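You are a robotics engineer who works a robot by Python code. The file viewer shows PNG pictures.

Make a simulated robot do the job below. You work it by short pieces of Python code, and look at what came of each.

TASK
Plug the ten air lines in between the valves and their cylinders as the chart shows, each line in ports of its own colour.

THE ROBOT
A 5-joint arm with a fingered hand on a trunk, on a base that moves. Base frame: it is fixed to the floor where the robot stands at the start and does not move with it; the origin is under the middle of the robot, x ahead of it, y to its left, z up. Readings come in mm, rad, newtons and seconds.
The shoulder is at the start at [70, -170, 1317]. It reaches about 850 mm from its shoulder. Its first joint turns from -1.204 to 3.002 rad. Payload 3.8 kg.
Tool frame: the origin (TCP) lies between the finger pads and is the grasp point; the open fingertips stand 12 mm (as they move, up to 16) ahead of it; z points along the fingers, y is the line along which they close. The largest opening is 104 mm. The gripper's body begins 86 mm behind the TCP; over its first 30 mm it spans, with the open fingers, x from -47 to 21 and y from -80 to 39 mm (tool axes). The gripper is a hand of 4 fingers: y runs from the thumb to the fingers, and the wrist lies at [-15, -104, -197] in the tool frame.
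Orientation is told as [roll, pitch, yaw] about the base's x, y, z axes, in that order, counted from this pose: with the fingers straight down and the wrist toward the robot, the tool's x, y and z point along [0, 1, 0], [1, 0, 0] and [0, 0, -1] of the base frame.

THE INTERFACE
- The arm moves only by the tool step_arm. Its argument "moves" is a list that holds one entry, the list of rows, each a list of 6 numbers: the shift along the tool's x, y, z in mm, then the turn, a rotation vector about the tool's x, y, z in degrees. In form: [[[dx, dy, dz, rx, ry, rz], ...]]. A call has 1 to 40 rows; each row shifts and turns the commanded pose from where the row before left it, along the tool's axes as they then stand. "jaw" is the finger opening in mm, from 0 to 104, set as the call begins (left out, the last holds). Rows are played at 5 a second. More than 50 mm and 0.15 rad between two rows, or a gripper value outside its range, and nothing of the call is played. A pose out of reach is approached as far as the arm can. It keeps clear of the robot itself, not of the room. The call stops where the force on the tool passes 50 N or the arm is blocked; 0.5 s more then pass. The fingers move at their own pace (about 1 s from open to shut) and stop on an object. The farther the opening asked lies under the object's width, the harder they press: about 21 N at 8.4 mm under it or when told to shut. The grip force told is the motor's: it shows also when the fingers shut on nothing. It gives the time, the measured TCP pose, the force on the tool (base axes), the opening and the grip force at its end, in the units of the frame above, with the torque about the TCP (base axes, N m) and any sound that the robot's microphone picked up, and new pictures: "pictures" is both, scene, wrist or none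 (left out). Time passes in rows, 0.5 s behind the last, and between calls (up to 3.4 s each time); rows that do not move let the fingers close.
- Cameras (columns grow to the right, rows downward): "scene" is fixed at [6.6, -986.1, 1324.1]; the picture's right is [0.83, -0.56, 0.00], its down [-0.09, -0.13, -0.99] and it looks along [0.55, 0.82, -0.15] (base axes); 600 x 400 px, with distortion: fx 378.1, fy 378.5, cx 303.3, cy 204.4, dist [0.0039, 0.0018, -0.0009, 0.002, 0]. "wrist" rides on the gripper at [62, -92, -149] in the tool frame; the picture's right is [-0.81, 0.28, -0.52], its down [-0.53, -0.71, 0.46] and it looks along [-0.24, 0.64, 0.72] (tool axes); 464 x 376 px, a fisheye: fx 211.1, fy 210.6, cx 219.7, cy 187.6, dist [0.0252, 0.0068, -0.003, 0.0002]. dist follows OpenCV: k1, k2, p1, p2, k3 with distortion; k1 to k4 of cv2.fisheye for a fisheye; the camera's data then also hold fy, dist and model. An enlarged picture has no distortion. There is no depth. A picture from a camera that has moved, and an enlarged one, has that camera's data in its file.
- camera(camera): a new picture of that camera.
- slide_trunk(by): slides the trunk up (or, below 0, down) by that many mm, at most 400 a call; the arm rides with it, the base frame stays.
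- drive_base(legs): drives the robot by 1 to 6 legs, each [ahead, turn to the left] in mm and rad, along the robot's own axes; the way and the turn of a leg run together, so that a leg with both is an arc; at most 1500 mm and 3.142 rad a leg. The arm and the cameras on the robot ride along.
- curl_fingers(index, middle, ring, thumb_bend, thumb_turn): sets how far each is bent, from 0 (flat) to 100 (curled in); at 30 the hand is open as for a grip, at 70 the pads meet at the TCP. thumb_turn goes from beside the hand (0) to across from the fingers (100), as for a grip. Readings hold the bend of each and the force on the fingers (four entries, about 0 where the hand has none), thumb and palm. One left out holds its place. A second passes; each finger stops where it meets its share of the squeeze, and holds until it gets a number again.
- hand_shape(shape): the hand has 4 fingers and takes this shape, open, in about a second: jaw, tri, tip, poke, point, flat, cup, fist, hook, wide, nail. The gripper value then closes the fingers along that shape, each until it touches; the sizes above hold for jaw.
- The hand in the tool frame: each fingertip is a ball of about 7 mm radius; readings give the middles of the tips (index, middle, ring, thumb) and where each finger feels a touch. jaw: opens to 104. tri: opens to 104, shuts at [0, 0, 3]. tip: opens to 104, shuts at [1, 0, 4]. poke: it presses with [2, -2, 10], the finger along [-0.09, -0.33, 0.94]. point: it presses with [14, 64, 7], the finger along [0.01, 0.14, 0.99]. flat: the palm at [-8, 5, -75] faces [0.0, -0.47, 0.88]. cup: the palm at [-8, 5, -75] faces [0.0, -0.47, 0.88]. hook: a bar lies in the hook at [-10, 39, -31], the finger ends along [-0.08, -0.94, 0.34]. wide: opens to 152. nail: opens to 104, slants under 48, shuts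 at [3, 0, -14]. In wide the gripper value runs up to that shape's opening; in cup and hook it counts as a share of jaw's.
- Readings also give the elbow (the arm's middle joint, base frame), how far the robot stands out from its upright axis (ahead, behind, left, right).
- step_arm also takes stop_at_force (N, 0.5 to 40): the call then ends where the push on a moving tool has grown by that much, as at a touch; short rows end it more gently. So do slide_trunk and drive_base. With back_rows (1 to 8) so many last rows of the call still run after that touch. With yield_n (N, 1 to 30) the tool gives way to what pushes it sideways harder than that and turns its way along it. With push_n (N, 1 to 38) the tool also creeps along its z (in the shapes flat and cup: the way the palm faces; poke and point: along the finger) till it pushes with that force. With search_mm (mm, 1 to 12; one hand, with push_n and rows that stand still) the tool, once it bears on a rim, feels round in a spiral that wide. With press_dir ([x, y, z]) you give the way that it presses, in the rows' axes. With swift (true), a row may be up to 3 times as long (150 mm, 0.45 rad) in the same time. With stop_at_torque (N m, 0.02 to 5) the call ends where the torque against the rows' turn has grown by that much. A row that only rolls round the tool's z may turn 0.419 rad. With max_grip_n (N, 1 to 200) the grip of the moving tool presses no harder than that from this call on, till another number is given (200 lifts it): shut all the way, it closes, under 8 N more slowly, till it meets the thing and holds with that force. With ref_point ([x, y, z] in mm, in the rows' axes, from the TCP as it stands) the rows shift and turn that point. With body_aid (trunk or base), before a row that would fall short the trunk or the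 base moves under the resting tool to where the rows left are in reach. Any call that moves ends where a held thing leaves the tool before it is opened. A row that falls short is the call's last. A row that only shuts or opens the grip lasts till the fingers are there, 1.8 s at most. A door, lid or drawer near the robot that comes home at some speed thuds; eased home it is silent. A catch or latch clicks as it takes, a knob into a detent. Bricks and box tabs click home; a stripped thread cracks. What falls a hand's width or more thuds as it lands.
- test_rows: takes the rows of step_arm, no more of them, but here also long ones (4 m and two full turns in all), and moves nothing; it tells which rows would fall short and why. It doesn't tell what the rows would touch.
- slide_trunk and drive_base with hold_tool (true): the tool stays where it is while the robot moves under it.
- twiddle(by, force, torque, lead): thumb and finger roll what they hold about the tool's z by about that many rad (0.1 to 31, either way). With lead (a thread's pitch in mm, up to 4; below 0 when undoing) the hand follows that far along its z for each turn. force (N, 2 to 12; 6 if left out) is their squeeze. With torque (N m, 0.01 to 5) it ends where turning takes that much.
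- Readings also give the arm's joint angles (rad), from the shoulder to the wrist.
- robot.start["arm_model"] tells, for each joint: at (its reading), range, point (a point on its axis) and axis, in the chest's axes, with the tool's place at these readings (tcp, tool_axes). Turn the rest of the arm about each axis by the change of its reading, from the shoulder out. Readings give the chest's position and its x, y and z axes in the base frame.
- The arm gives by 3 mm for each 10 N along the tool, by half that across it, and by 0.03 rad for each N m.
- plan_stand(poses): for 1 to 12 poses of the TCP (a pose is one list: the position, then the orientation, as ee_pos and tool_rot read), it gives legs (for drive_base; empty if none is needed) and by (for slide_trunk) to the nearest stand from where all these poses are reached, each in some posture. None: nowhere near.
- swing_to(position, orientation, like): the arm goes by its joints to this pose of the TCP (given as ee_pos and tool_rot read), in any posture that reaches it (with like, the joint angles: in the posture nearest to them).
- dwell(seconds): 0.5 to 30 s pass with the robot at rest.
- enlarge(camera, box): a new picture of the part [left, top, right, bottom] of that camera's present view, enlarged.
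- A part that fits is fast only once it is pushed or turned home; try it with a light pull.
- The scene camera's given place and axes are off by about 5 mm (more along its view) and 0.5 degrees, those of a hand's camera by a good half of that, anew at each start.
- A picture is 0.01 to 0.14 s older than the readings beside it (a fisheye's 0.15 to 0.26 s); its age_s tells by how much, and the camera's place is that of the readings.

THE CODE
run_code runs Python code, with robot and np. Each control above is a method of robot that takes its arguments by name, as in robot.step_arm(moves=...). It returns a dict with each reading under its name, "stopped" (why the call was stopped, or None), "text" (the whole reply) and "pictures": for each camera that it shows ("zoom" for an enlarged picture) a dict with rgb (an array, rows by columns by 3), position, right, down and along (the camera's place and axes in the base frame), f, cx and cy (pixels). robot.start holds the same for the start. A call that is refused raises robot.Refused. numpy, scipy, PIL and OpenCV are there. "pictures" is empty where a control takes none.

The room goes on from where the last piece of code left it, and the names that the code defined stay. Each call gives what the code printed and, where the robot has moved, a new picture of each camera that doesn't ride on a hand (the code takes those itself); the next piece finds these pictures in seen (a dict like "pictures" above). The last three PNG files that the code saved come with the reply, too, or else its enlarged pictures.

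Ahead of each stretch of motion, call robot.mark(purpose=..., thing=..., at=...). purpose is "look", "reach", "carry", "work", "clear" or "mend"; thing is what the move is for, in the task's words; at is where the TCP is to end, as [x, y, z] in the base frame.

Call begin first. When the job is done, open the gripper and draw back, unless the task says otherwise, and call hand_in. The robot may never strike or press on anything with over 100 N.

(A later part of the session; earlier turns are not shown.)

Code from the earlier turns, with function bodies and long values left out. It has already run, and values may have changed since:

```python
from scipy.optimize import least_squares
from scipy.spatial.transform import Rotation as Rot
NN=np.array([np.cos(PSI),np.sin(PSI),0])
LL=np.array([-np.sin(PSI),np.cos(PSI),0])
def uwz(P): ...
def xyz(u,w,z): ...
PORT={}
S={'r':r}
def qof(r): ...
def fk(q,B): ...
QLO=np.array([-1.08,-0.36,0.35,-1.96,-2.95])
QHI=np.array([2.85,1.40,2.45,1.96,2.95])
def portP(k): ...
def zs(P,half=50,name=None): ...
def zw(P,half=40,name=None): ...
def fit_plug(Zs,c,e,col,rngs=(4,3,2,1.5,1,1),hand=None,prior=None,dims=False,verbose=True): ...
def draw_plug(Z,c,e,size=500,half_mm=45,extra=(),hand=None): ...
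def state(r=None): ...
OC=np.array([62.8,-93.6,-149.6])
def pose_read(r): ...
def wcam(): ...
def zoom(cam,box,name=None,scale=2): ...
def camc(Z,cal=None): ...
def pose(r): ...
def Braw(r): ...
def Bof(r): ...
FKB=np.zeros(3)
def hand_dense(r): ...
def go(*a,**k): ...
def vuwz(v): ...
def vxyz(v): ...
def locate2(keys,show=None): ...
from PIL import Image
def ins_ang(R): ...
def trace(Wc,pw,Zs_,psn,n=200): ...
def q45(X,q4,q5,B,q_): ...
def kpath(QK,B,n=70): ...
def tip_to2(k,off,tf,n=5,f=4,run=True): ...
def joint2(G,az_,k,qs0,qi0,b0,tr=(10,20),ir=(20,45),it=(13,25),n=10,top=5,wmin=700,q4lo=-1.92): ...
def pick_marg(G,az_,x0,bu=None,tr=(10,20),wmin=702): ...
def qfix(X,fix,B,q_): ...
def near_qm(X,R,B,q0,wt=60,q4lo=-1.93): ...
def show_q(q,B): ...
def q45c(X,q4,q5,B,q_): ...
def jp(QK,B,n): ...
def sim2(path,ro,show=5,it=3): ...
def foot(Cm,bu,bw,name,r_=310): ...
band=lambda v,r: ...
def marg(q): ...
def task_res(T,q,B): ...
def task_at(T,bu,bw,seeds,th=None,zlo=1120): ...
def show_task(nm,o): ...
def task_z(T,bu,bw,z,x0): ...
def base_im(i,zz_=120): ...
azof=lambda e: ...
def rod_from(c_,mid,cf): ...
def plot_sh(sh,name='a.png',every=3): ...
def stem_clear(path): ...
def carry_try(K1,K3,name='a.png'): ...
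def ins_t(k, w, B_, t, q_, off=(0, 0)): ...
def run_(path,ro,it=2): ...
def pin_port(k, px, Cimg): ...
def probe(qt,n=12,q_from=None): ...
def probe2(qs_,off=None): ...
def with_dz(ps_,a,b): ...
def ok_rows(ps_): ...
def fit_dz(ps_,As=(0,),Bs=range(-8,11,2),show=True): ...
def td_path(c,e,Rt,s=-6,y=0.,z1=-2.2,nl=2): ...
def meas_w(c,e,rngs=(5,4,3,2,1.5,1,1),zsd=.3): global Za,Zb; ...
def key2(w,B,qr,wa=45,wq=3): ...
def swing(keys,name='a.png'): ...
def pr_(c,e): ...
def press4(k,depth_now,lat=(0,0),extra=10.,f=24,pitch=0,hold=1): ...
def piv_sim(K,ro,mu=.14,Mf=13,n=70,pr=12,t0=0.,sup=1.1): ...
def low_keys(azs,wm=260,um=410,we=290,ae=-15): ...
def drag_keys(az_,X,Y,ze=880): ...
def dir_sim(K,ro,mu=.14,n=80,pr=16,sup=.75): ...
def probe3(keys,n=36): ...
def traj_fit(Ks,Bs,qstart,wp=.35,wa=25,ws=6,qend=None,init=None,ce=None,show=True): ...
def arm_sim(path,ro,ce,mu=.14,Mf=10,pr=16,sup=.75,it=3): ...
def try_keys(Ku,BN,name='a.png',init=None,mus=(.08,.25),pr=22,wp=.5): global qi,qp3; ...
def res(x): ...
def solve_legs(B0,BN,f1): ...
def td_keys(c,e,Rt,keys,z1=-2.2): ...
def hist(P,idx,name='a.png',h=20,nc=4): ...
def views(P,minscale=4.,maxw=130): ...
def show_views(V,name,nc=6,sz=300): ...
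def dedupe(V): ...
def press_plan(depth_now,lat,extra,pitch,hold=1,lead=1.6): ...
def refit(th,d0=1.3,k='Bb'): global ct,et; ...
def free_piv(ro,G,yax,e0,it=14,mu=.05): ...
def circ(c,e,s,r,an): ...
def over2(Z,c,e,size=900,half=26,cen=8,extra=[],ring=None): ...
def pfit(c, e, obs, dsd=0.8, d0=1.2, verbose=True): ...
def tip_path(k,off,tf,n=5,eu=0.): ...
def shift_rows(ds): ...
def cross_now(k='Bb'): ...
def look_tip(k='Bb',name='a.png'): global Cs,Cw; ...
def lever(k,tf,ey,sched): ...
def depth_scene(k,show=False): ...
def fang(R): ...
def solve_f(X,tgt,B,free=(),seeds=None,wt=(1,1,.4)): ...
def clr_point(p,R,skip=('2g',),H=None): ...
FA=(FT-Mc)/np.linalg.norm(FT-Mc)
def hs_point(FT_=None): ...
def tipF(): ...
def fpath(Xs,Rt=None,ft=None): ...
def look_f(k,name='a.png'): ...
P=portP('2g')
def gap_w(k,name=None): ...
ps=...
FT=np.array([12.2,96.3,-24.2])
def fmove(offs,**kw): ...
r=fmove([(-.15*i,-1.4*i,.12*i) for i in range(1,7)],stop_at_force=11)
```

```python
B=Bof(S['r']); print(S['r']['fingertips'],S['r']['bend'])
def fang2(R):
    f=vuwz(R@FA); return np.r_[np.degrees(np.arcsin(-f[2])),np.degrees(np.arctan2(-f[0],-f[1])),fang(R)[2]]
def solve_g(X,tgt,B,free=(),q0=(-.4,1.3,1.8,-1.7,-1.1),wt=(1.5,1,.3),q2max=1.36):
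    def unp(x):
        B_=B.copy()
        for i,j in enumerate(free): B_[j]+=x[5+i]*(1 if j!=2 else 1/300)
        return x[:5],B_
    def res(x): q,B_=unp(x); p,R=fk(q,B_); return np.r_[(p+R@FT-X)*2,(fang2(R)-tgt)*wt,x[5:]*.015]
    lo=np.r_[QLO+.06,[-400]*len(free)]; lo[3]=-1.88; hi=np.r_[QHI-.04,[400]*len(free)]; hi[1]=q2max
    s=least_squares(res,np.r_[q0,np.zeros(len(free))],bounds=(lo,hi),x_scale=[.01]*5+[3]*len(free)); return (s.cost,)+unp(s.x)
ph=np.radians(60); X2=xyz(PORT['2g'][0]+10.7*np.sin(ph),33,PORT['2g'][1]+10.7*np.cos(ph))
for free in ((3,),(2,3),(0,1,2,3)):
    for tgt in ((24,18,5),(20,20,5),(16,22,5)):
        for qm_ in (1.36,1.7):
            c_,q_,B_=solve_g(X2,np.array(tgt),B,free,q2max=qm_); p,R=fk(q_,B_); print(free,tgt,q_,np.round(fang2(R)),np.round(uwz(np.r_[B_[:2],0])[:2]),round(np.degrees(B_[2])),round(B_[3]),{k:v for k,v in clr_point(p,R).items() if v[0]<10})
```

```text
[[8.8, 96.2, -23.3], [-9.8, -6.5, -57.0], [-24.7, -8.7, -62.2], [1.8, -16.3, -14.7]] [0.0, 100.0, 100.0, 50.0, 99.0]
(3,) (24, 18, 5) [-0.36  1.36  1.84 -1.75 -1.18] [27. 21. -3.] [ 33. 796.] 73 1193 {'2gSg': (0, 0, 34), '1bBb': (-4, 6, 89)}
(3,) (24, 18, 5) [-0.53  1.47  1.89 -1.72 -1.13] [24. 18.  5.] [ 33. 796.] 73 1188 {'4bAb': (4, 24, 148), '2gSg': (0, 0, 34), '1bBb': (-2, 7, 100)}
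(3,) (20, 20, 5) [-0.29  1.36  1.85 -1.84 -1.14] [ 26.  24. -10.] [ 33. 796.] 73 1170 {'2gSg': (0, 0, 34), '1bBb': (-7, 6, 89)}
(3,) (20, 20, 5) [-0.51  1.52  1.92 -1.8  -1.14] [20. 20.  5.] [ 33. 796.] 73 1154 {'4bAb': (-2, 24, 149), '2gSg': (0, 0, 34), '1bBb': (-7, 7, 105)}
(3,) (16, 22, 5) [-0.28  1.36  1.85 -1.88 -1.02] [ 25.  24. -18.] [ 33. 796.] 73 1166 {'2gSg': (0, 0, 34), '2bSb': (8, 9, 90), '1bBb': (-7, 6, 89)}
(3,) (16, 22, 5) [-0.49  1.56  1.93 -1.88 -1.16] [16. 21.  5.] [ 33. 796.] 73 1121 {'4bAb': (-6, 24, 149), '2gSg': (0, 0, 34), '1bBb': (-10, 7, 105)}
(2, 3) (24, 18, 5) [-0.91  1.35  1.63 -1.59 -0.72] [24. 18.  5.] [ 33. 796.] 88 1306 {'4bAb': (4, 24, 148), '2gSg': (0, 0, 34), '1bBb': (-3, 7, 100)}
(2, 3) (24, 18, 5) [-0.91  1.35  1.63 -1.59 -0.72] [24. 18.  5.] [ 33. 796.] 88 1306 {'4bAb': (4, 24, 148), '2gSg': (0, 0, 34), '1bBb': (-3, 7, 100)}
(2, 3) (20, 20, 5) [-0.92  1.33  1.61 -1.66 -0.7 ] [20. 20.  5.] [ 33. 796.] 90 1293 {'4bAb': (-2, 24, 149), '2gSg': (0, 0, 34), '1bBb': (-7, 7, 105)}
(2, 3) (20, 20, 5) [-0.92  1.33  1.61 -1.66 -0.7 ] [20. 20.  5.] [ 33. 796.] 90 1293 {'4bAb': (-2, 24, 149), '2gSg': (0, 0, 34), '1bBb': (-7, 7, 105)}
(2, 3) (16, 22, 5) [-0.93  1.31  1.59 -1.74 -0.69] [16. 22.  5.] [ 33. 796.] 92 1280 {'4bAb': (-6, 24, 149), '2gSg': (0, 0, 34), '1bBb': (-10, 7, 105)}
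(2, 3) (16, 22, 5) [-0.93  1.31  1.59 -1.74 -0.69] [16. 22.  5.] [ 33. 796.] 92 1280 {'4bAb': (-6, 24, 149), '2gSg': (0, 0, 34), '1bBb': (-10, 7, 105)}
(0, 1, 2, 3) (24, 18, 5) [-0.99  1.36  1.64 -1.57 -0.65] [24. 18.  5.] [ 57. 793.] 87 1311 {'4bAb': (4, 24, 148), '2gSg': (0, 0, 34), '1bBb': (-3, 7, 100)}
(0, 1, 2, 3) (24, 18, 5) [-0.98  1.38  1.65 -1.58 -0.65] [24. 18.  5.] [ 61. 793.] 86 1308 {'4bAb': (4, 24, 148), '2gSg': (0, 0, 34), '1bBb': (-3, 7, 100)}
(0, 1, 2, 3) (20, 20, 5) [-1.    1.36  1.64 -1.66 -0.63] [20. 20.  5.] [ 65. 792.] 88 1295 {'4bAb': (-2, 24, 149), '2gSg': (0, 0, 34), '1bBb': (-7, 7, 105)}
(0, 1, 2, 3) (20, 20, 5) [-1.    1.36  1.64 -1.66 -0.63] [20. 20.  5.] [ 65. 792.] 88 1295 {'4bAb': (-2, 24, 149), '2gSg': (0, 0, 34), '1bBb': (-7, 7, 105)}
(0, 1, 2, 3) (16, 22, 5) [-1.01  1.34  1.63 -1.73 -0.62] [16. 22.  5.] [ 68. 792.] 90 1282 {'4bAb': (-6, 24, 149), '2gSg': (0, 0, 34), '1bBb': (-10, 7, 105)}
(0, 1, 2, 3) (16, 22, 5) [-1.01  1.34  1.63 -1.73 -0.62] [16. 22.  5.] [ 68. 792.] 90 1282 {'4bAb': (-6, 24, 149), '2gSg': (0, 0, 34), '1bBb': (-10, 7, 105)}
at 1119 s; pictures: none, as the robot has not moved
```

```python
locate2(['3b','3g','5b']); print(uwz(tipF())-uwz(P))
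for tgt in ((58,22,14),(58,24,22),(58,28,25),(58,20,22)):
    for X in ((3.5,34,10.5),(2,18,13)):
        c_,q_,B_=solve_f(P+vxyz(X),np.array(tgt),B,(),seeds=[qof(S['r'])])[0]; p,R=fk(q_,B_); print(X,np.round(fang2(R)),q_,'cam',np.round(uwz(p+R@OC)),{k:v for k,v in clr_point(p,R).items() if v[0]<12})
Z=zs(xyz(60,55,935),22,'b.png')
```

```text
locate2 ['3b', '3g', '5b'] corr(u,w,z) [-4.28  1.19 -0.27] res [ 1.64 11.59  0.12]
[ 8.81 24.48  1.13]
(3.5, 34, 10.5) [48. 18. 14.] [-0.23  1.01  1.46 -1.22 -1.61] cam [  46.  170. 1106.] {'2b': (11, 3), 'Sb': (9, 9), '2gSg': (1, 0, 34), '2bSb': (2, 4, 57)}
(2, 18, 13) [48. 18. 14.] [-0.19  1.    1.4  -1.18 -1.64] cam [  45.  156. 1108.] {'wall': (2, 8), '2b': (1, 4), 'Sb': (7, 9), '2gSg': (3, 0, 18), '2bSb': (0, 4, 46)}
(3.5, 34, 10.5) [48. 18. 22.] [-0.24  1.01  1.47 -1.19 -1.71] cam [  48.  166. 1109.] {'2b': (11, 3), '2gSg': (1, 0, 34), '2bSb': (2, 4, 57)}
(2, 18, 13) [48. 18. 22.] [-0.2   1.    1.41 -1.16 -1.74] cam [  47.  151. 1111.] {'wall': (4, 8), '2b': (1, 4), '2gSg': (3, 0, 18), '2bSb': (0, 4, 46)}
(3.5, 34, 10.5) [49. 21. 25.] [-0.19  0.98  1.44 -1.22 -1.76] cam [  56.  163. 1111.] {'2b': (11, 3), '2gSg': (1, 0, 34), '2bSb': (3, 4, 57)}
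(2, 18, 13) [48. 21. 25.] [-0.15  0.98  1.38 -1.19 -1.79] cam [  55.  148. 1113.] {'wall': (4, 8), '2b': (1, 4), '2gSg': (3, 0, 18), '2bSb': (1, 4, 46)}
(3.5, 34, 10.5) [48. 14. 22.] [-0.31  1.04  1.51 -1.14 -1.68] cam [  39.  167. 1108.] {'2b': (11, 3), '2gSg': (1, 0, 34), '2bSb': (0, 4, 63)}
(2, 18, 13) [47. 14. 22.] [-0.27  1.04  1.44 -1.1  -1.71] cam [  39.  152. 1110.] {'wall': (7, 8), '2b': (0, 4), '2gSg': (3, 0, 18), '2bSb': (-2, 4, 46)}
at 1119 s; pictures: b.png
```

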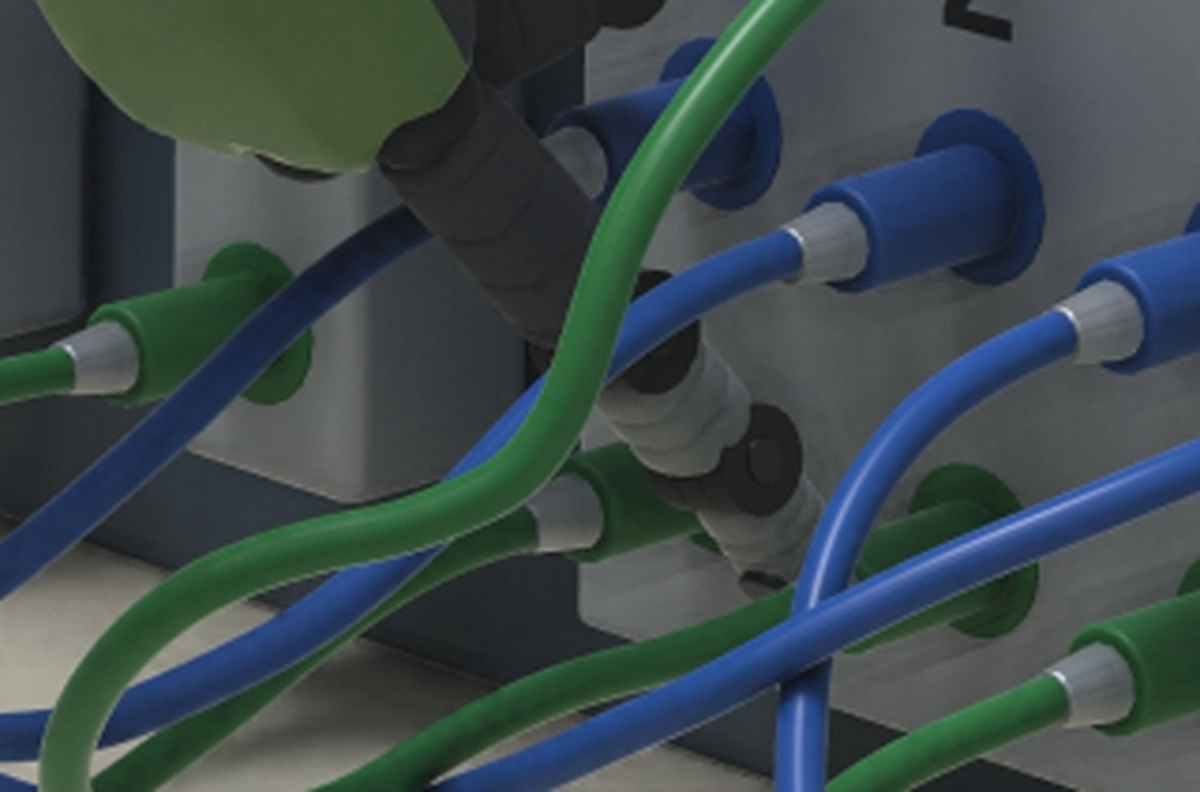

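```python
def locate3(keys):
    r=S['r']; r.pop('corr',None); o,M=camc(wcam()); obs=[]; hd=hand_dense(r)
    for k in keys:
        P_=portP(k); c0=P_-NN*13.; Z=zw(c0,30); los=(c0-o)/np.linalg.norm(c0-o)
        try: c1,e1=fit_plug([Z],c0,NN,k[1],prior=lambda c,e: np.r_[(c-c0)@los/.05,np.cross(e,NN)/.03],rngs=(4,3,2,1.5,1,1),verbose=False)
        except Exception: continue
        X=c1+e1*13; obs.append((k,P_,(X-o)/np.linalg.norm(X-o),.3))
    p0=pose(r)[0]; prev=((pose_read(r)[0]-p0)+(fk(qof(r),Braw(r))[0]+FKB-p0))/3
    while True:
        def res(x):
            Rr=Rot.from_rotvec(x[3:]).as_matrix(); return np.concatenate([np.cross(P_-o-x[:3],Rr@d)/sd for k,P_,d,sd in obs]+[(x[:3]-prev)/1.3,x[3:]/.002])
        x=least_squares(res,np.zeros(6),x_scale=[1,1,1,.005,.005,.005],loss='soft_l1',f_scale=1).x; e_=np.linalg.norm(res(x)[:-6].reshape(-1,3),axis=1)*.3
        if e_.max()<.7 or len(obs)<=2: break
        obs.pop(int(e_.argmax()))
    r['corr']=S['corr']=x; print('   locate3',[o_[0] for o_ in obs],'corr',np.round([x[:3]@LL,-x[:3]@NN,x[2]],1),np.round(e_,2))
KL=['3b','4b','5b','3g','4g','2b','Sg','Cb']
locate3(KL); T0=uwz(pose(S['r'])[0]+pose(S['r'])[1]@FT)-uwz(P); print(T0,uwz(tipF())-uwz(P))
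q_=solve_f(P+vxyz((4.6,35,11)),np.array([58,24,21]),B,(),seeds=[qof(S['r'])])[0][1]; Rt=fk(q_,B)[1]
Xs=[T0+[3,1.5,2],T0+[5,5,6],(11,34,12),(7.5,37,14),(5,37,13.5),(4.6,36.3,12.5),(4.4,35.8,11.6),(4.2,35.4,10.7),(4,35,9.8),(3.8,34.8,8.9)]
ps,qs=fpath([P+vxyz(x) for x in Xs[:5]],Rt,FT); print(ok_rows(ps))
robot.mark(purpose='mend',thing='fingertip onto the green plug at valve 2',at=ps[-1][0].tolist())
r=go(ps); print(r['stopped']); state(); locate3(KL); print(uwz(tipF())-uwz(P),gap_w('2g')); look_f('2g')
```

```text
locate3 ['3b', '2b', 'Sg', 'Cb'] corr [-3.8  0.7  0.6] [0.1  0.24 0.47 0.39]
[ 6.53 24.87  2.59] [ 9.83 23.68  2.31]
True
t 1120.1 stop: None uwz [  81.48   10.84 1014.58] F(u,w,z) [ 0.1  -0.01 -0.2 ] w 99.7 gf 0.1 q [-0.26  1.02  1.5  -1.22 -1.68] zs 1386.3 {}
   err(u,w,z) [ 2.24 -2.42  1.67] deg [-0.57 -0.26  0.38] 5 rows
None
   tips [11.6, 97.3, -24.8] [1.8, -16.3, -14.7] ff [0.1, 0.0, 0.0, 0.0, 0.0, 0.0] bend [0.0, 100.0, 100.0, 50.0, 99.0] touch None T [0.01, -0.02, 0.0]
   locate3 ['3b', '4b', '5b', '3g', '4g', '2b', 'Sg', 'Cb'] corr [-3.   0.9  0.8] [0.23 0.15 0.15 0.15 0.31 0.04 0.39 0.42]
[ 4.12 35.75 15.05] [-0.    1.23  0.01]
at 1120 s; pictures: scene, a.png
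```

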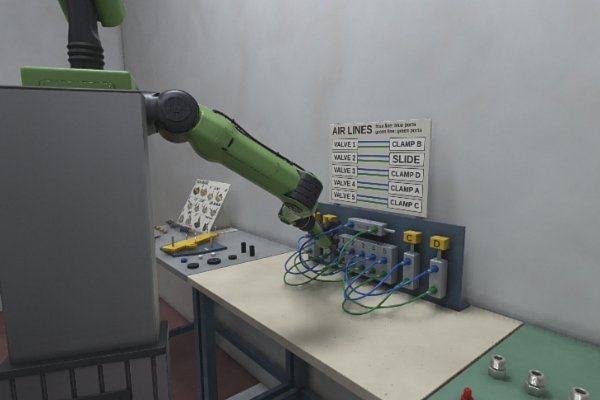

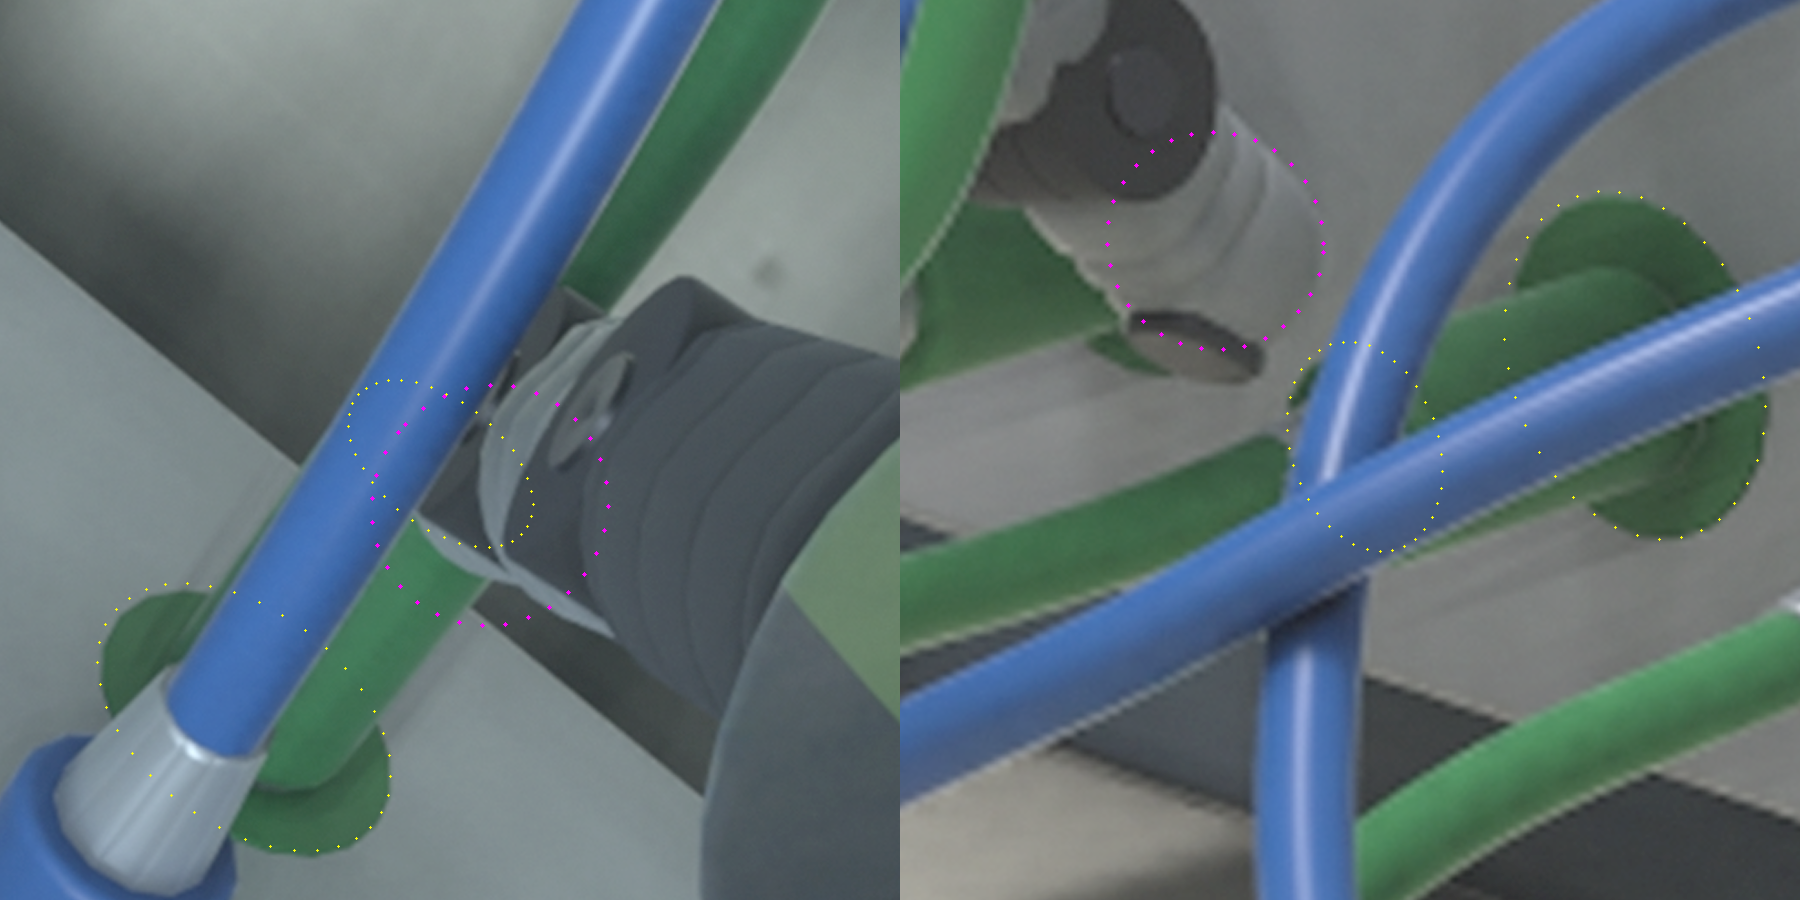

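```python
FT=np.array([11.8,97.8,-26.3])
r=fmove([(0,-1,-.9),(-.2,-1.6,-1.8),(-.4,-2,-2.7),(-.6,-2.3,-3.6),(-.8,-2.5,-4.5),(-1,-2.7,-5.4)],stop_at_force=3)
locate3(KL); print(uwz(tipF())-uwz(P),uwz(pose(S['r'])[0]+pose(S['r'])[1]@FT)-uwz(P)); look_f('2g')
```

```text
t 1121.8 stop: None uwz [  80.3     7.33 1011.25] F(u,w,z) [-0.52 -0.14 -0.6 ] w 98.7 gf 0.0 q [-0.24  1.    1.47 -1.2  -1.7 ] zs 1386.3 {}
   err(u,w,z) [ 2.8  -1.32  1.28] deg [-0.16 -0.02 -0.13] 6 rows
None None
   tips [12.0, 96.3, -24.1] [1.8, -16.3, -14.7] ff [0.0, 0.0, 0.0, 0.1, 0.1, 0.0] bend [1.0, 100.0, 100.0, 50.0, 99.0] touch None T [-0.01, 0.03, -0.02]
   locate3 ['3b', '4b', '5b', '3g', '4g', '2b', 'Sg', 'Cb'] corr [-1.2  1.2 -0.1] [0.33 0.2  0.2  0.08 0.35 0.2  0.08 0.36]
[ 4.78 32.69 11.93] [ 4.89 34.84 10.36]
at 1122 s; pictures: scene, a.png
```

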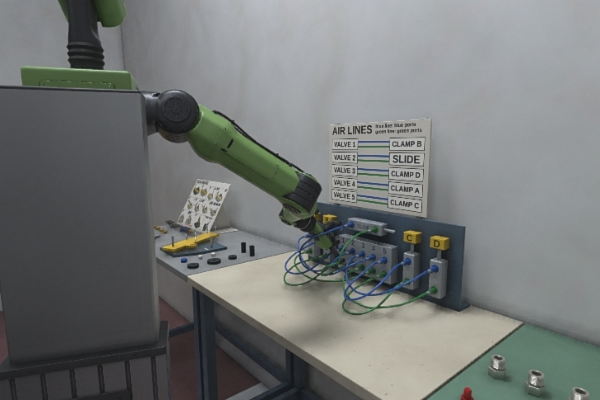

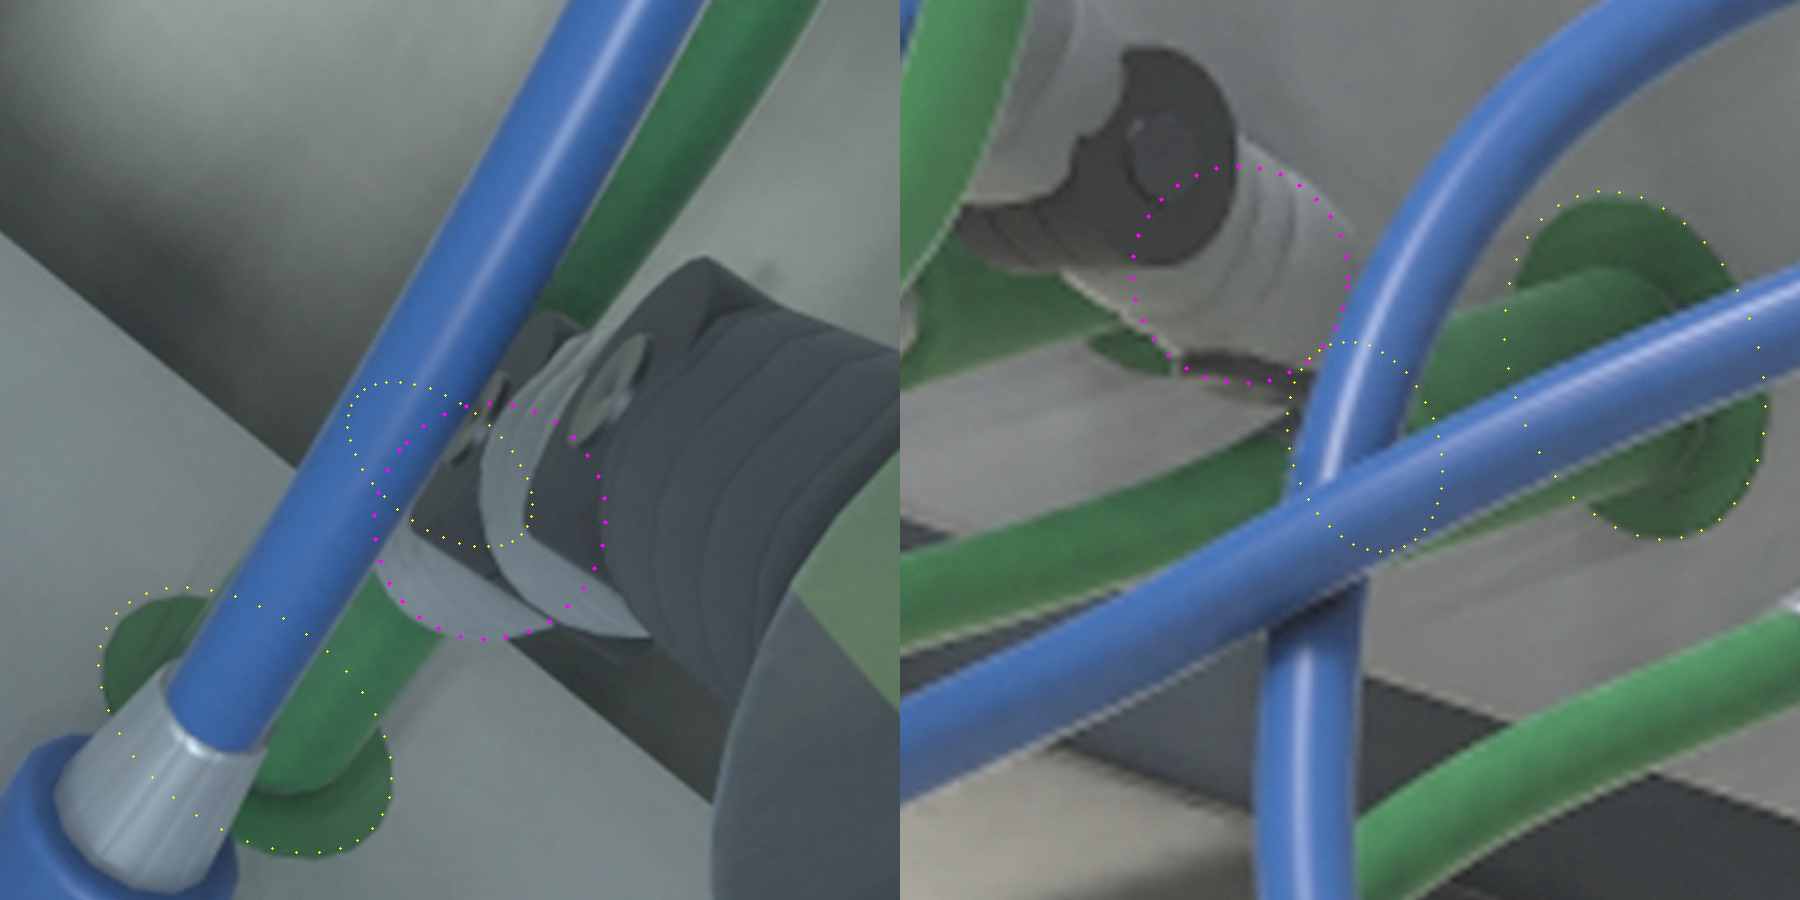

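```python
FT=np.array([12,96.3,-24.1])
r=fmove([(-.3,1.2,-.8),(-.7,1.8,-1.7),(-1.1,1.8,-2.6),(-1.5,1.6,-3.4),(-1.9,1.3,-4.2),(-2.3,1,-5),(-2.6,.6,-5.8)],stop_at_force=3)
locate3(KL); print(uwz(tipF())-uwz(P),uwz(pose(S['r'])[0]+pose(S['r'])[1]@FT)-uwz(P)); look_f('2g')
```

```text
t 1123.6 stop: stopped in row 6: the force on the tool changed by as much as was asked; the commanded pose now lies on the row's line, as far along as the tool got uwz [  79.5     9.69 1005.92] F(u,w,z) [-0.06  0.41  2.1 ] w 98.6 gf 1.1 q [-0.24  1.    1.46 -1.2  -1.7 ] zs 1386.3 {}
   err(u,w,z) [3.13 0.91 0.6 ] deg [-0.43 -0.16  0.02] 7 rows
stopped in row 6: the force on the tool changed by as much as was asked; the commanded pose now lies on the row's line, as far along as the tool got None
   tips [11.4, 96.4, -25.6] [1.8, -16.3, -14.7] ff [1.7, 0.0, 0.0, 0.0, 0.0, 0.0] bend [1.0, 100.0, 100.0, 50.0, 99.0] touch [[13.2, 104.6, -23.3], None, None, None] T [-0.04, 0.1, -0.05]
   locate3 ['3b', '4b', '5b', '3g', '4g', '2b', 'Sg', 'Cb'] corr [-1.1  0.   1.7] [0.24 0.12 0.17 0.2  0.21 0.25 0.39 0.35]
[ 5.29 35.63  8.22] [ 4.58 34.19  8.48]
at 1124 s; pictures: scene, a.png
```

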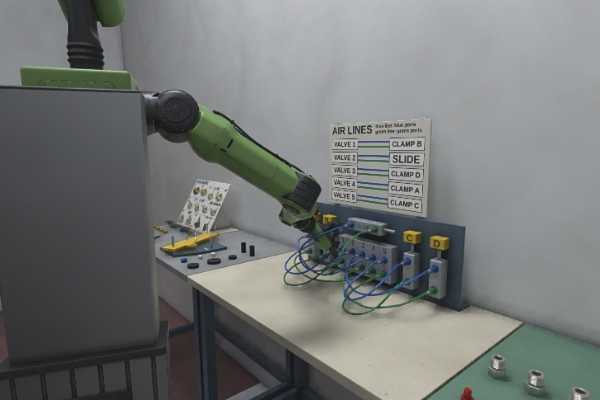

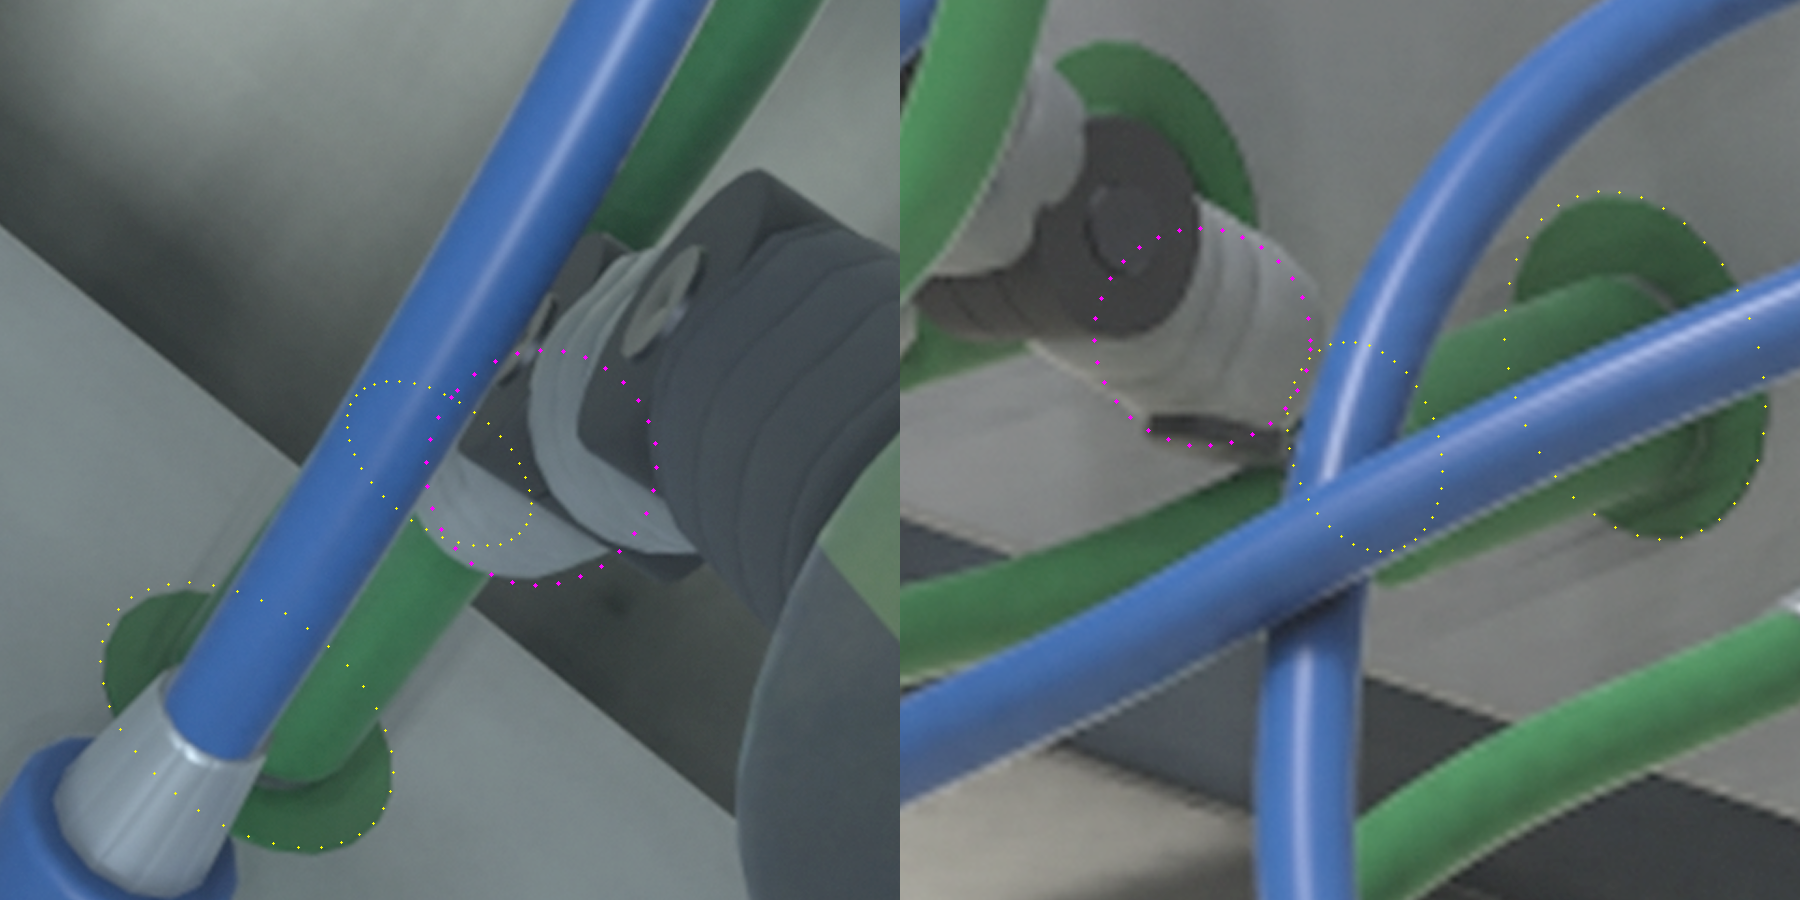

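```python
r=fmove([(-.25*i,-1.25*i,-.2*i) for i in range(1,8)],stop_at_force=9)
locate3(KL); print(uwz(tipF())-uwz(P),uwz(pose(S['r'])[0]+pose(S['r'])[1]@FT)-uwz(P),gap_w('2g')); look_f('2g')
```

```text
t 1125.4 stop: stopped in row 6: the force on the tool changed by as much as was asked; the commanded pose now lies on the row's line, as far along as the tool got uwz [  81.68    5.07 1001.72] F(u,w,z) [ 1.18 -0.23 -0.6 ] w 100.6 gf 0.4 q [-0.21  0.99  1.44 -1.18 -1.72] zs 1386.2 {}
   err(u,w,z) [ 4.62  3.95 -4.57] deg [ 0.15  0.5  -0.11] 7 rows
stopped in row 6: the force on the tool changed by as much as was asked; the commanded pose now lies on the row's line, as far along as the tool got None
   tips [8.1, 97.1, -25.6] [1.8, -16.3, -14.7] ff [1.0, 0.0, 0.0, 0.1, 0.0, 0.0] bend [0.0, 100.0, 100.0, 50.0, 99.0] touch [[12.6, 99.8, -25.0], None, None, None] T [0.1, -0.02, 0.0]
   locate3 ['3b', '4b', '5b', '3g', '4g', '2b', 'Sg'] corr [-2.   0.3  1.1] [0.2  0.08 0.21 0.22 0.33 0.07 0.1 ]
[ 9.62 31.98  1.91] [ 5.82 30.87  3.46] [-0.09  0.93  0.01]
at 1126 s; pictures: scene, a.png
```

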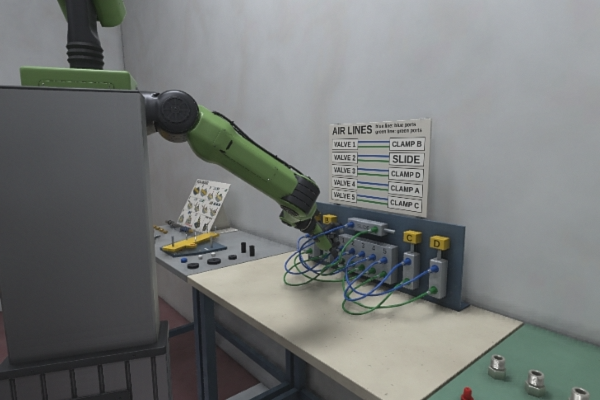

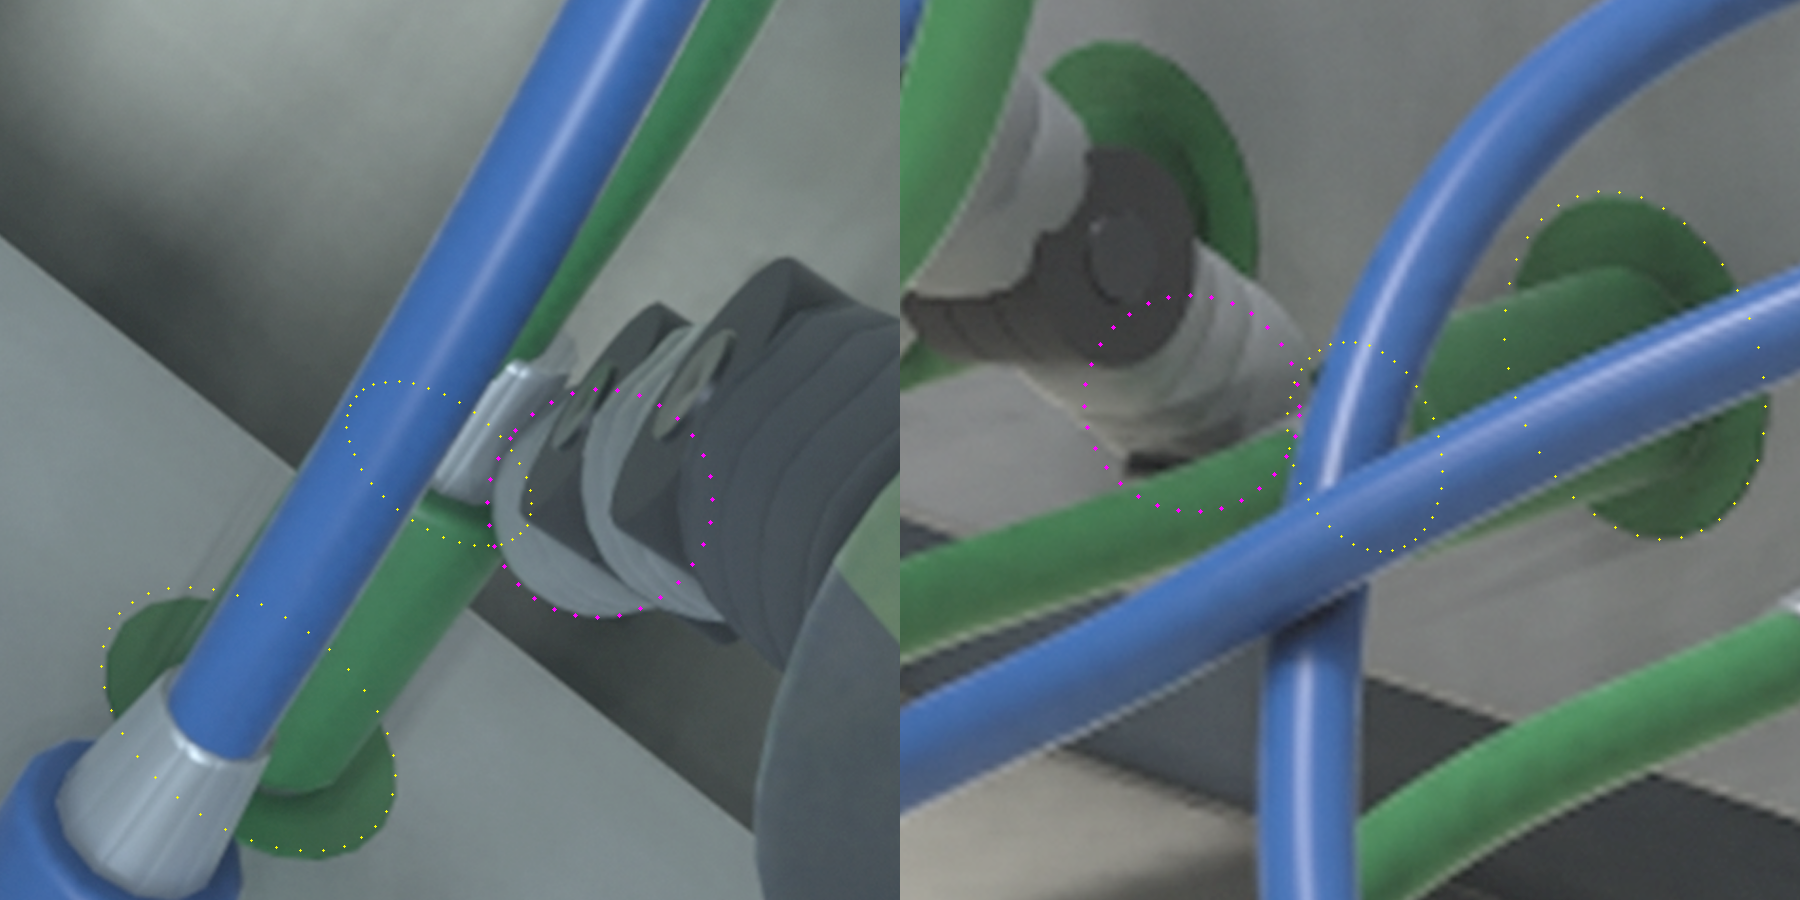

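```python
def Fm(r): return vuwz(np.array(r['contact_force'],float))
def fstep(offs,hold=2):
    p,R=pose(S['r']); X=p+R@FT; ps,qs=fpath([X+vxyz(o) for o in offs],None,FT); r=go(ps+[ps[-1]]*hold,quiet=True); F=Fm(r); print('  F',np.round(F,1),'ff',r['finger forces'][0],'tip',r['fingertips'][0],'touch',(r.get('touch') or [None])[0],r.get('heard') or '',r['stopped'] or ''); return r,F
robot.mark(purpose='work',thing='green plug at valve 2, press home',at=(pose(S['r'])[0]+NN*10).tolist())
r,F=fstep([(-1,0,1.6),(-2.4,-.5,3.2)],hold=0); Fmax=0
for i in range(4):
    du=np.clip((F[0]-(2.2+.3*max(F[1],0)))*.55,-1.5,1); dz=np.clip((F[2]-.17*max(F[1],0))*.35+.45,-1,1.5); print(i,round(du,1),round(dz,1),end='')
    r,F=fstep([(du,-1.4,dz)]); Fmax=max(Fmax,F[1])
    if r.get('heard') or r['stopped'] or F[1]>20 or F[1]<.5*Fmax-1: break
locate3(KL); print(uwz(tipF())-uwz(P),gap_w('2g')); look_f('2g')
```

```text
F [ 3.  -0.  -0.4] ff 2.6 tip [7.2, 98.2, -26.0] touch [12.9, 102.9, -25.3]  
0 0.4 0.3  F [ 4.3  3.4 -1. ] ff 5.2 tip [12.8, 96.4, -25.6] touch [16.6, 102.7, -23.0]  
1 0.6 -0.1  F [ 3.9  1.3 -1. ] ff 4.5 tip [12.0, 98.7, -28.1] touch [16.1, 104.8, -26.8]  
2 0.7 0.0  F [1.3 1.3 0.8] ff 2.7 tip [9.7, 98.3, -28.5] touch [14.5, 102.2, -25.4]  
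3 -0.7 0.7  F [4.4 1.1 2.6] ff 5.1 tip [11.7, 97.4, -26.7] touch [15.5, 101.4, -24.9]  
   locate3 ['3b', '4b', '5b', '3g', '4g', '2b', 'Sg', 'Cb'] corr [0.2 1.2 0. ] [0.2  0.17 0.3  0.17 0.14 0.28 0.15 0.07]
[11.19 29.11  5.25] [-1.59  0.98  0.03]
at 1131 s; pictures: scene, a.png
```

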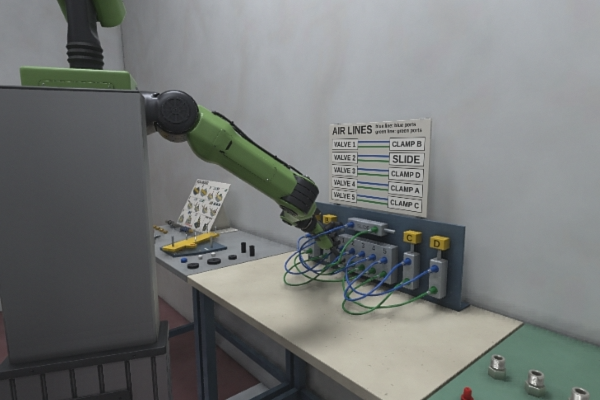

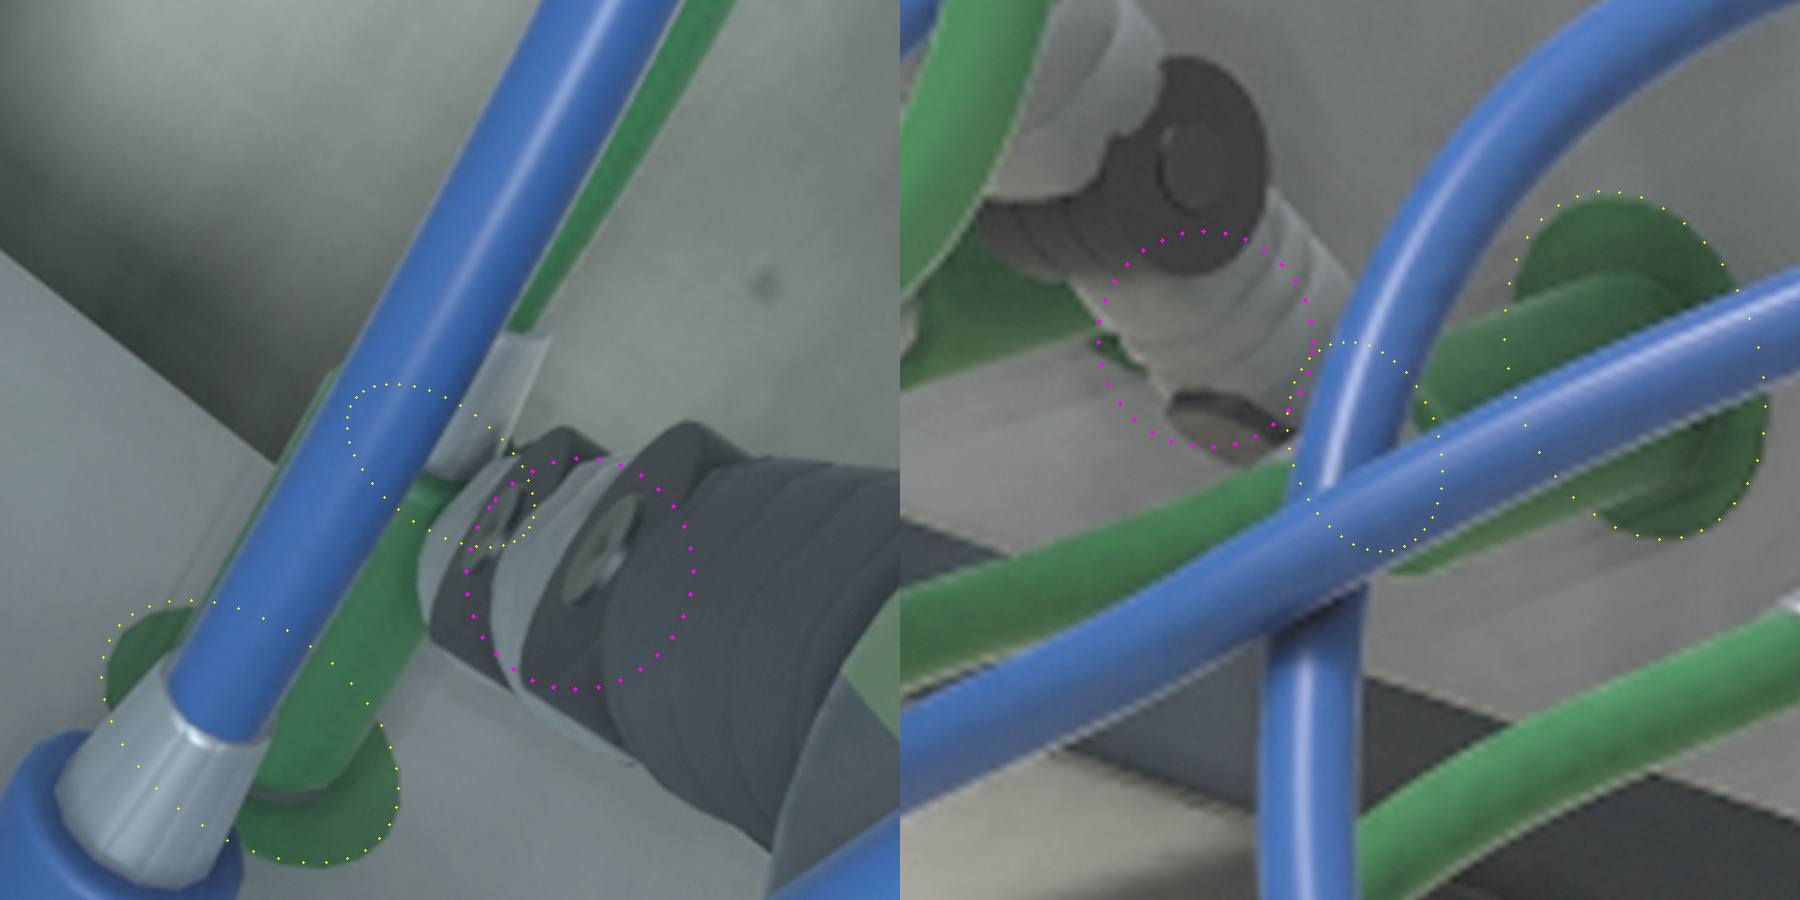

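```python
import inspect
look_f('2g','a.png'); state(); print(uwz(tipF())-uwz(portP('2g')), S['r']['force'] if 'force' in S['r'] else list(S['r'].keys()))
Z=zoom('scene',[275,215,455,335],'b.png')
W=robot.camera(camera='wrist')['pictures']['wrist']; Image.fromarray(W['rgb']).resize((928,752)).save('c.png')
print(gap_w('2g'), depth_scene('2g')[:2])
```

```text
tips [11.7, 97.4, -26.7] [1.8, -16.3, -14.7] ff [5.1, 0.1, 0.0, 0.1, 0.0, 0.0] bend [0.0, 100.0, 100.0, 50.0, 99.0] touch [[15.5, 101.4, -24.9], None, None, None] T [0.33, 0.2, -0.14]
[11.19 29.11  5.25] ['stopped', 'text', 'clock', 'ee_pos', 'tool_rot', 'contact_force', 'mean force', 'torque', 'gripper_width', 'grasp_force', 'shape', 'bend', 'finger forces', 'fingertips', 'touch', 'joint angles', 'elbow', "joints allow a turn about the tool's z of", 'trunk travel left (down, up)', 'robot x, y, heading', 'stands out', 'chest position', 'chest axes', 'pictures', 'corr']
[-1.58  0.95  0.03] (np.float64(-1.0073192982860988), np.float64(-1.6617587503790219))
at 1131 s; pictures: a.png, b.png, c.png
```

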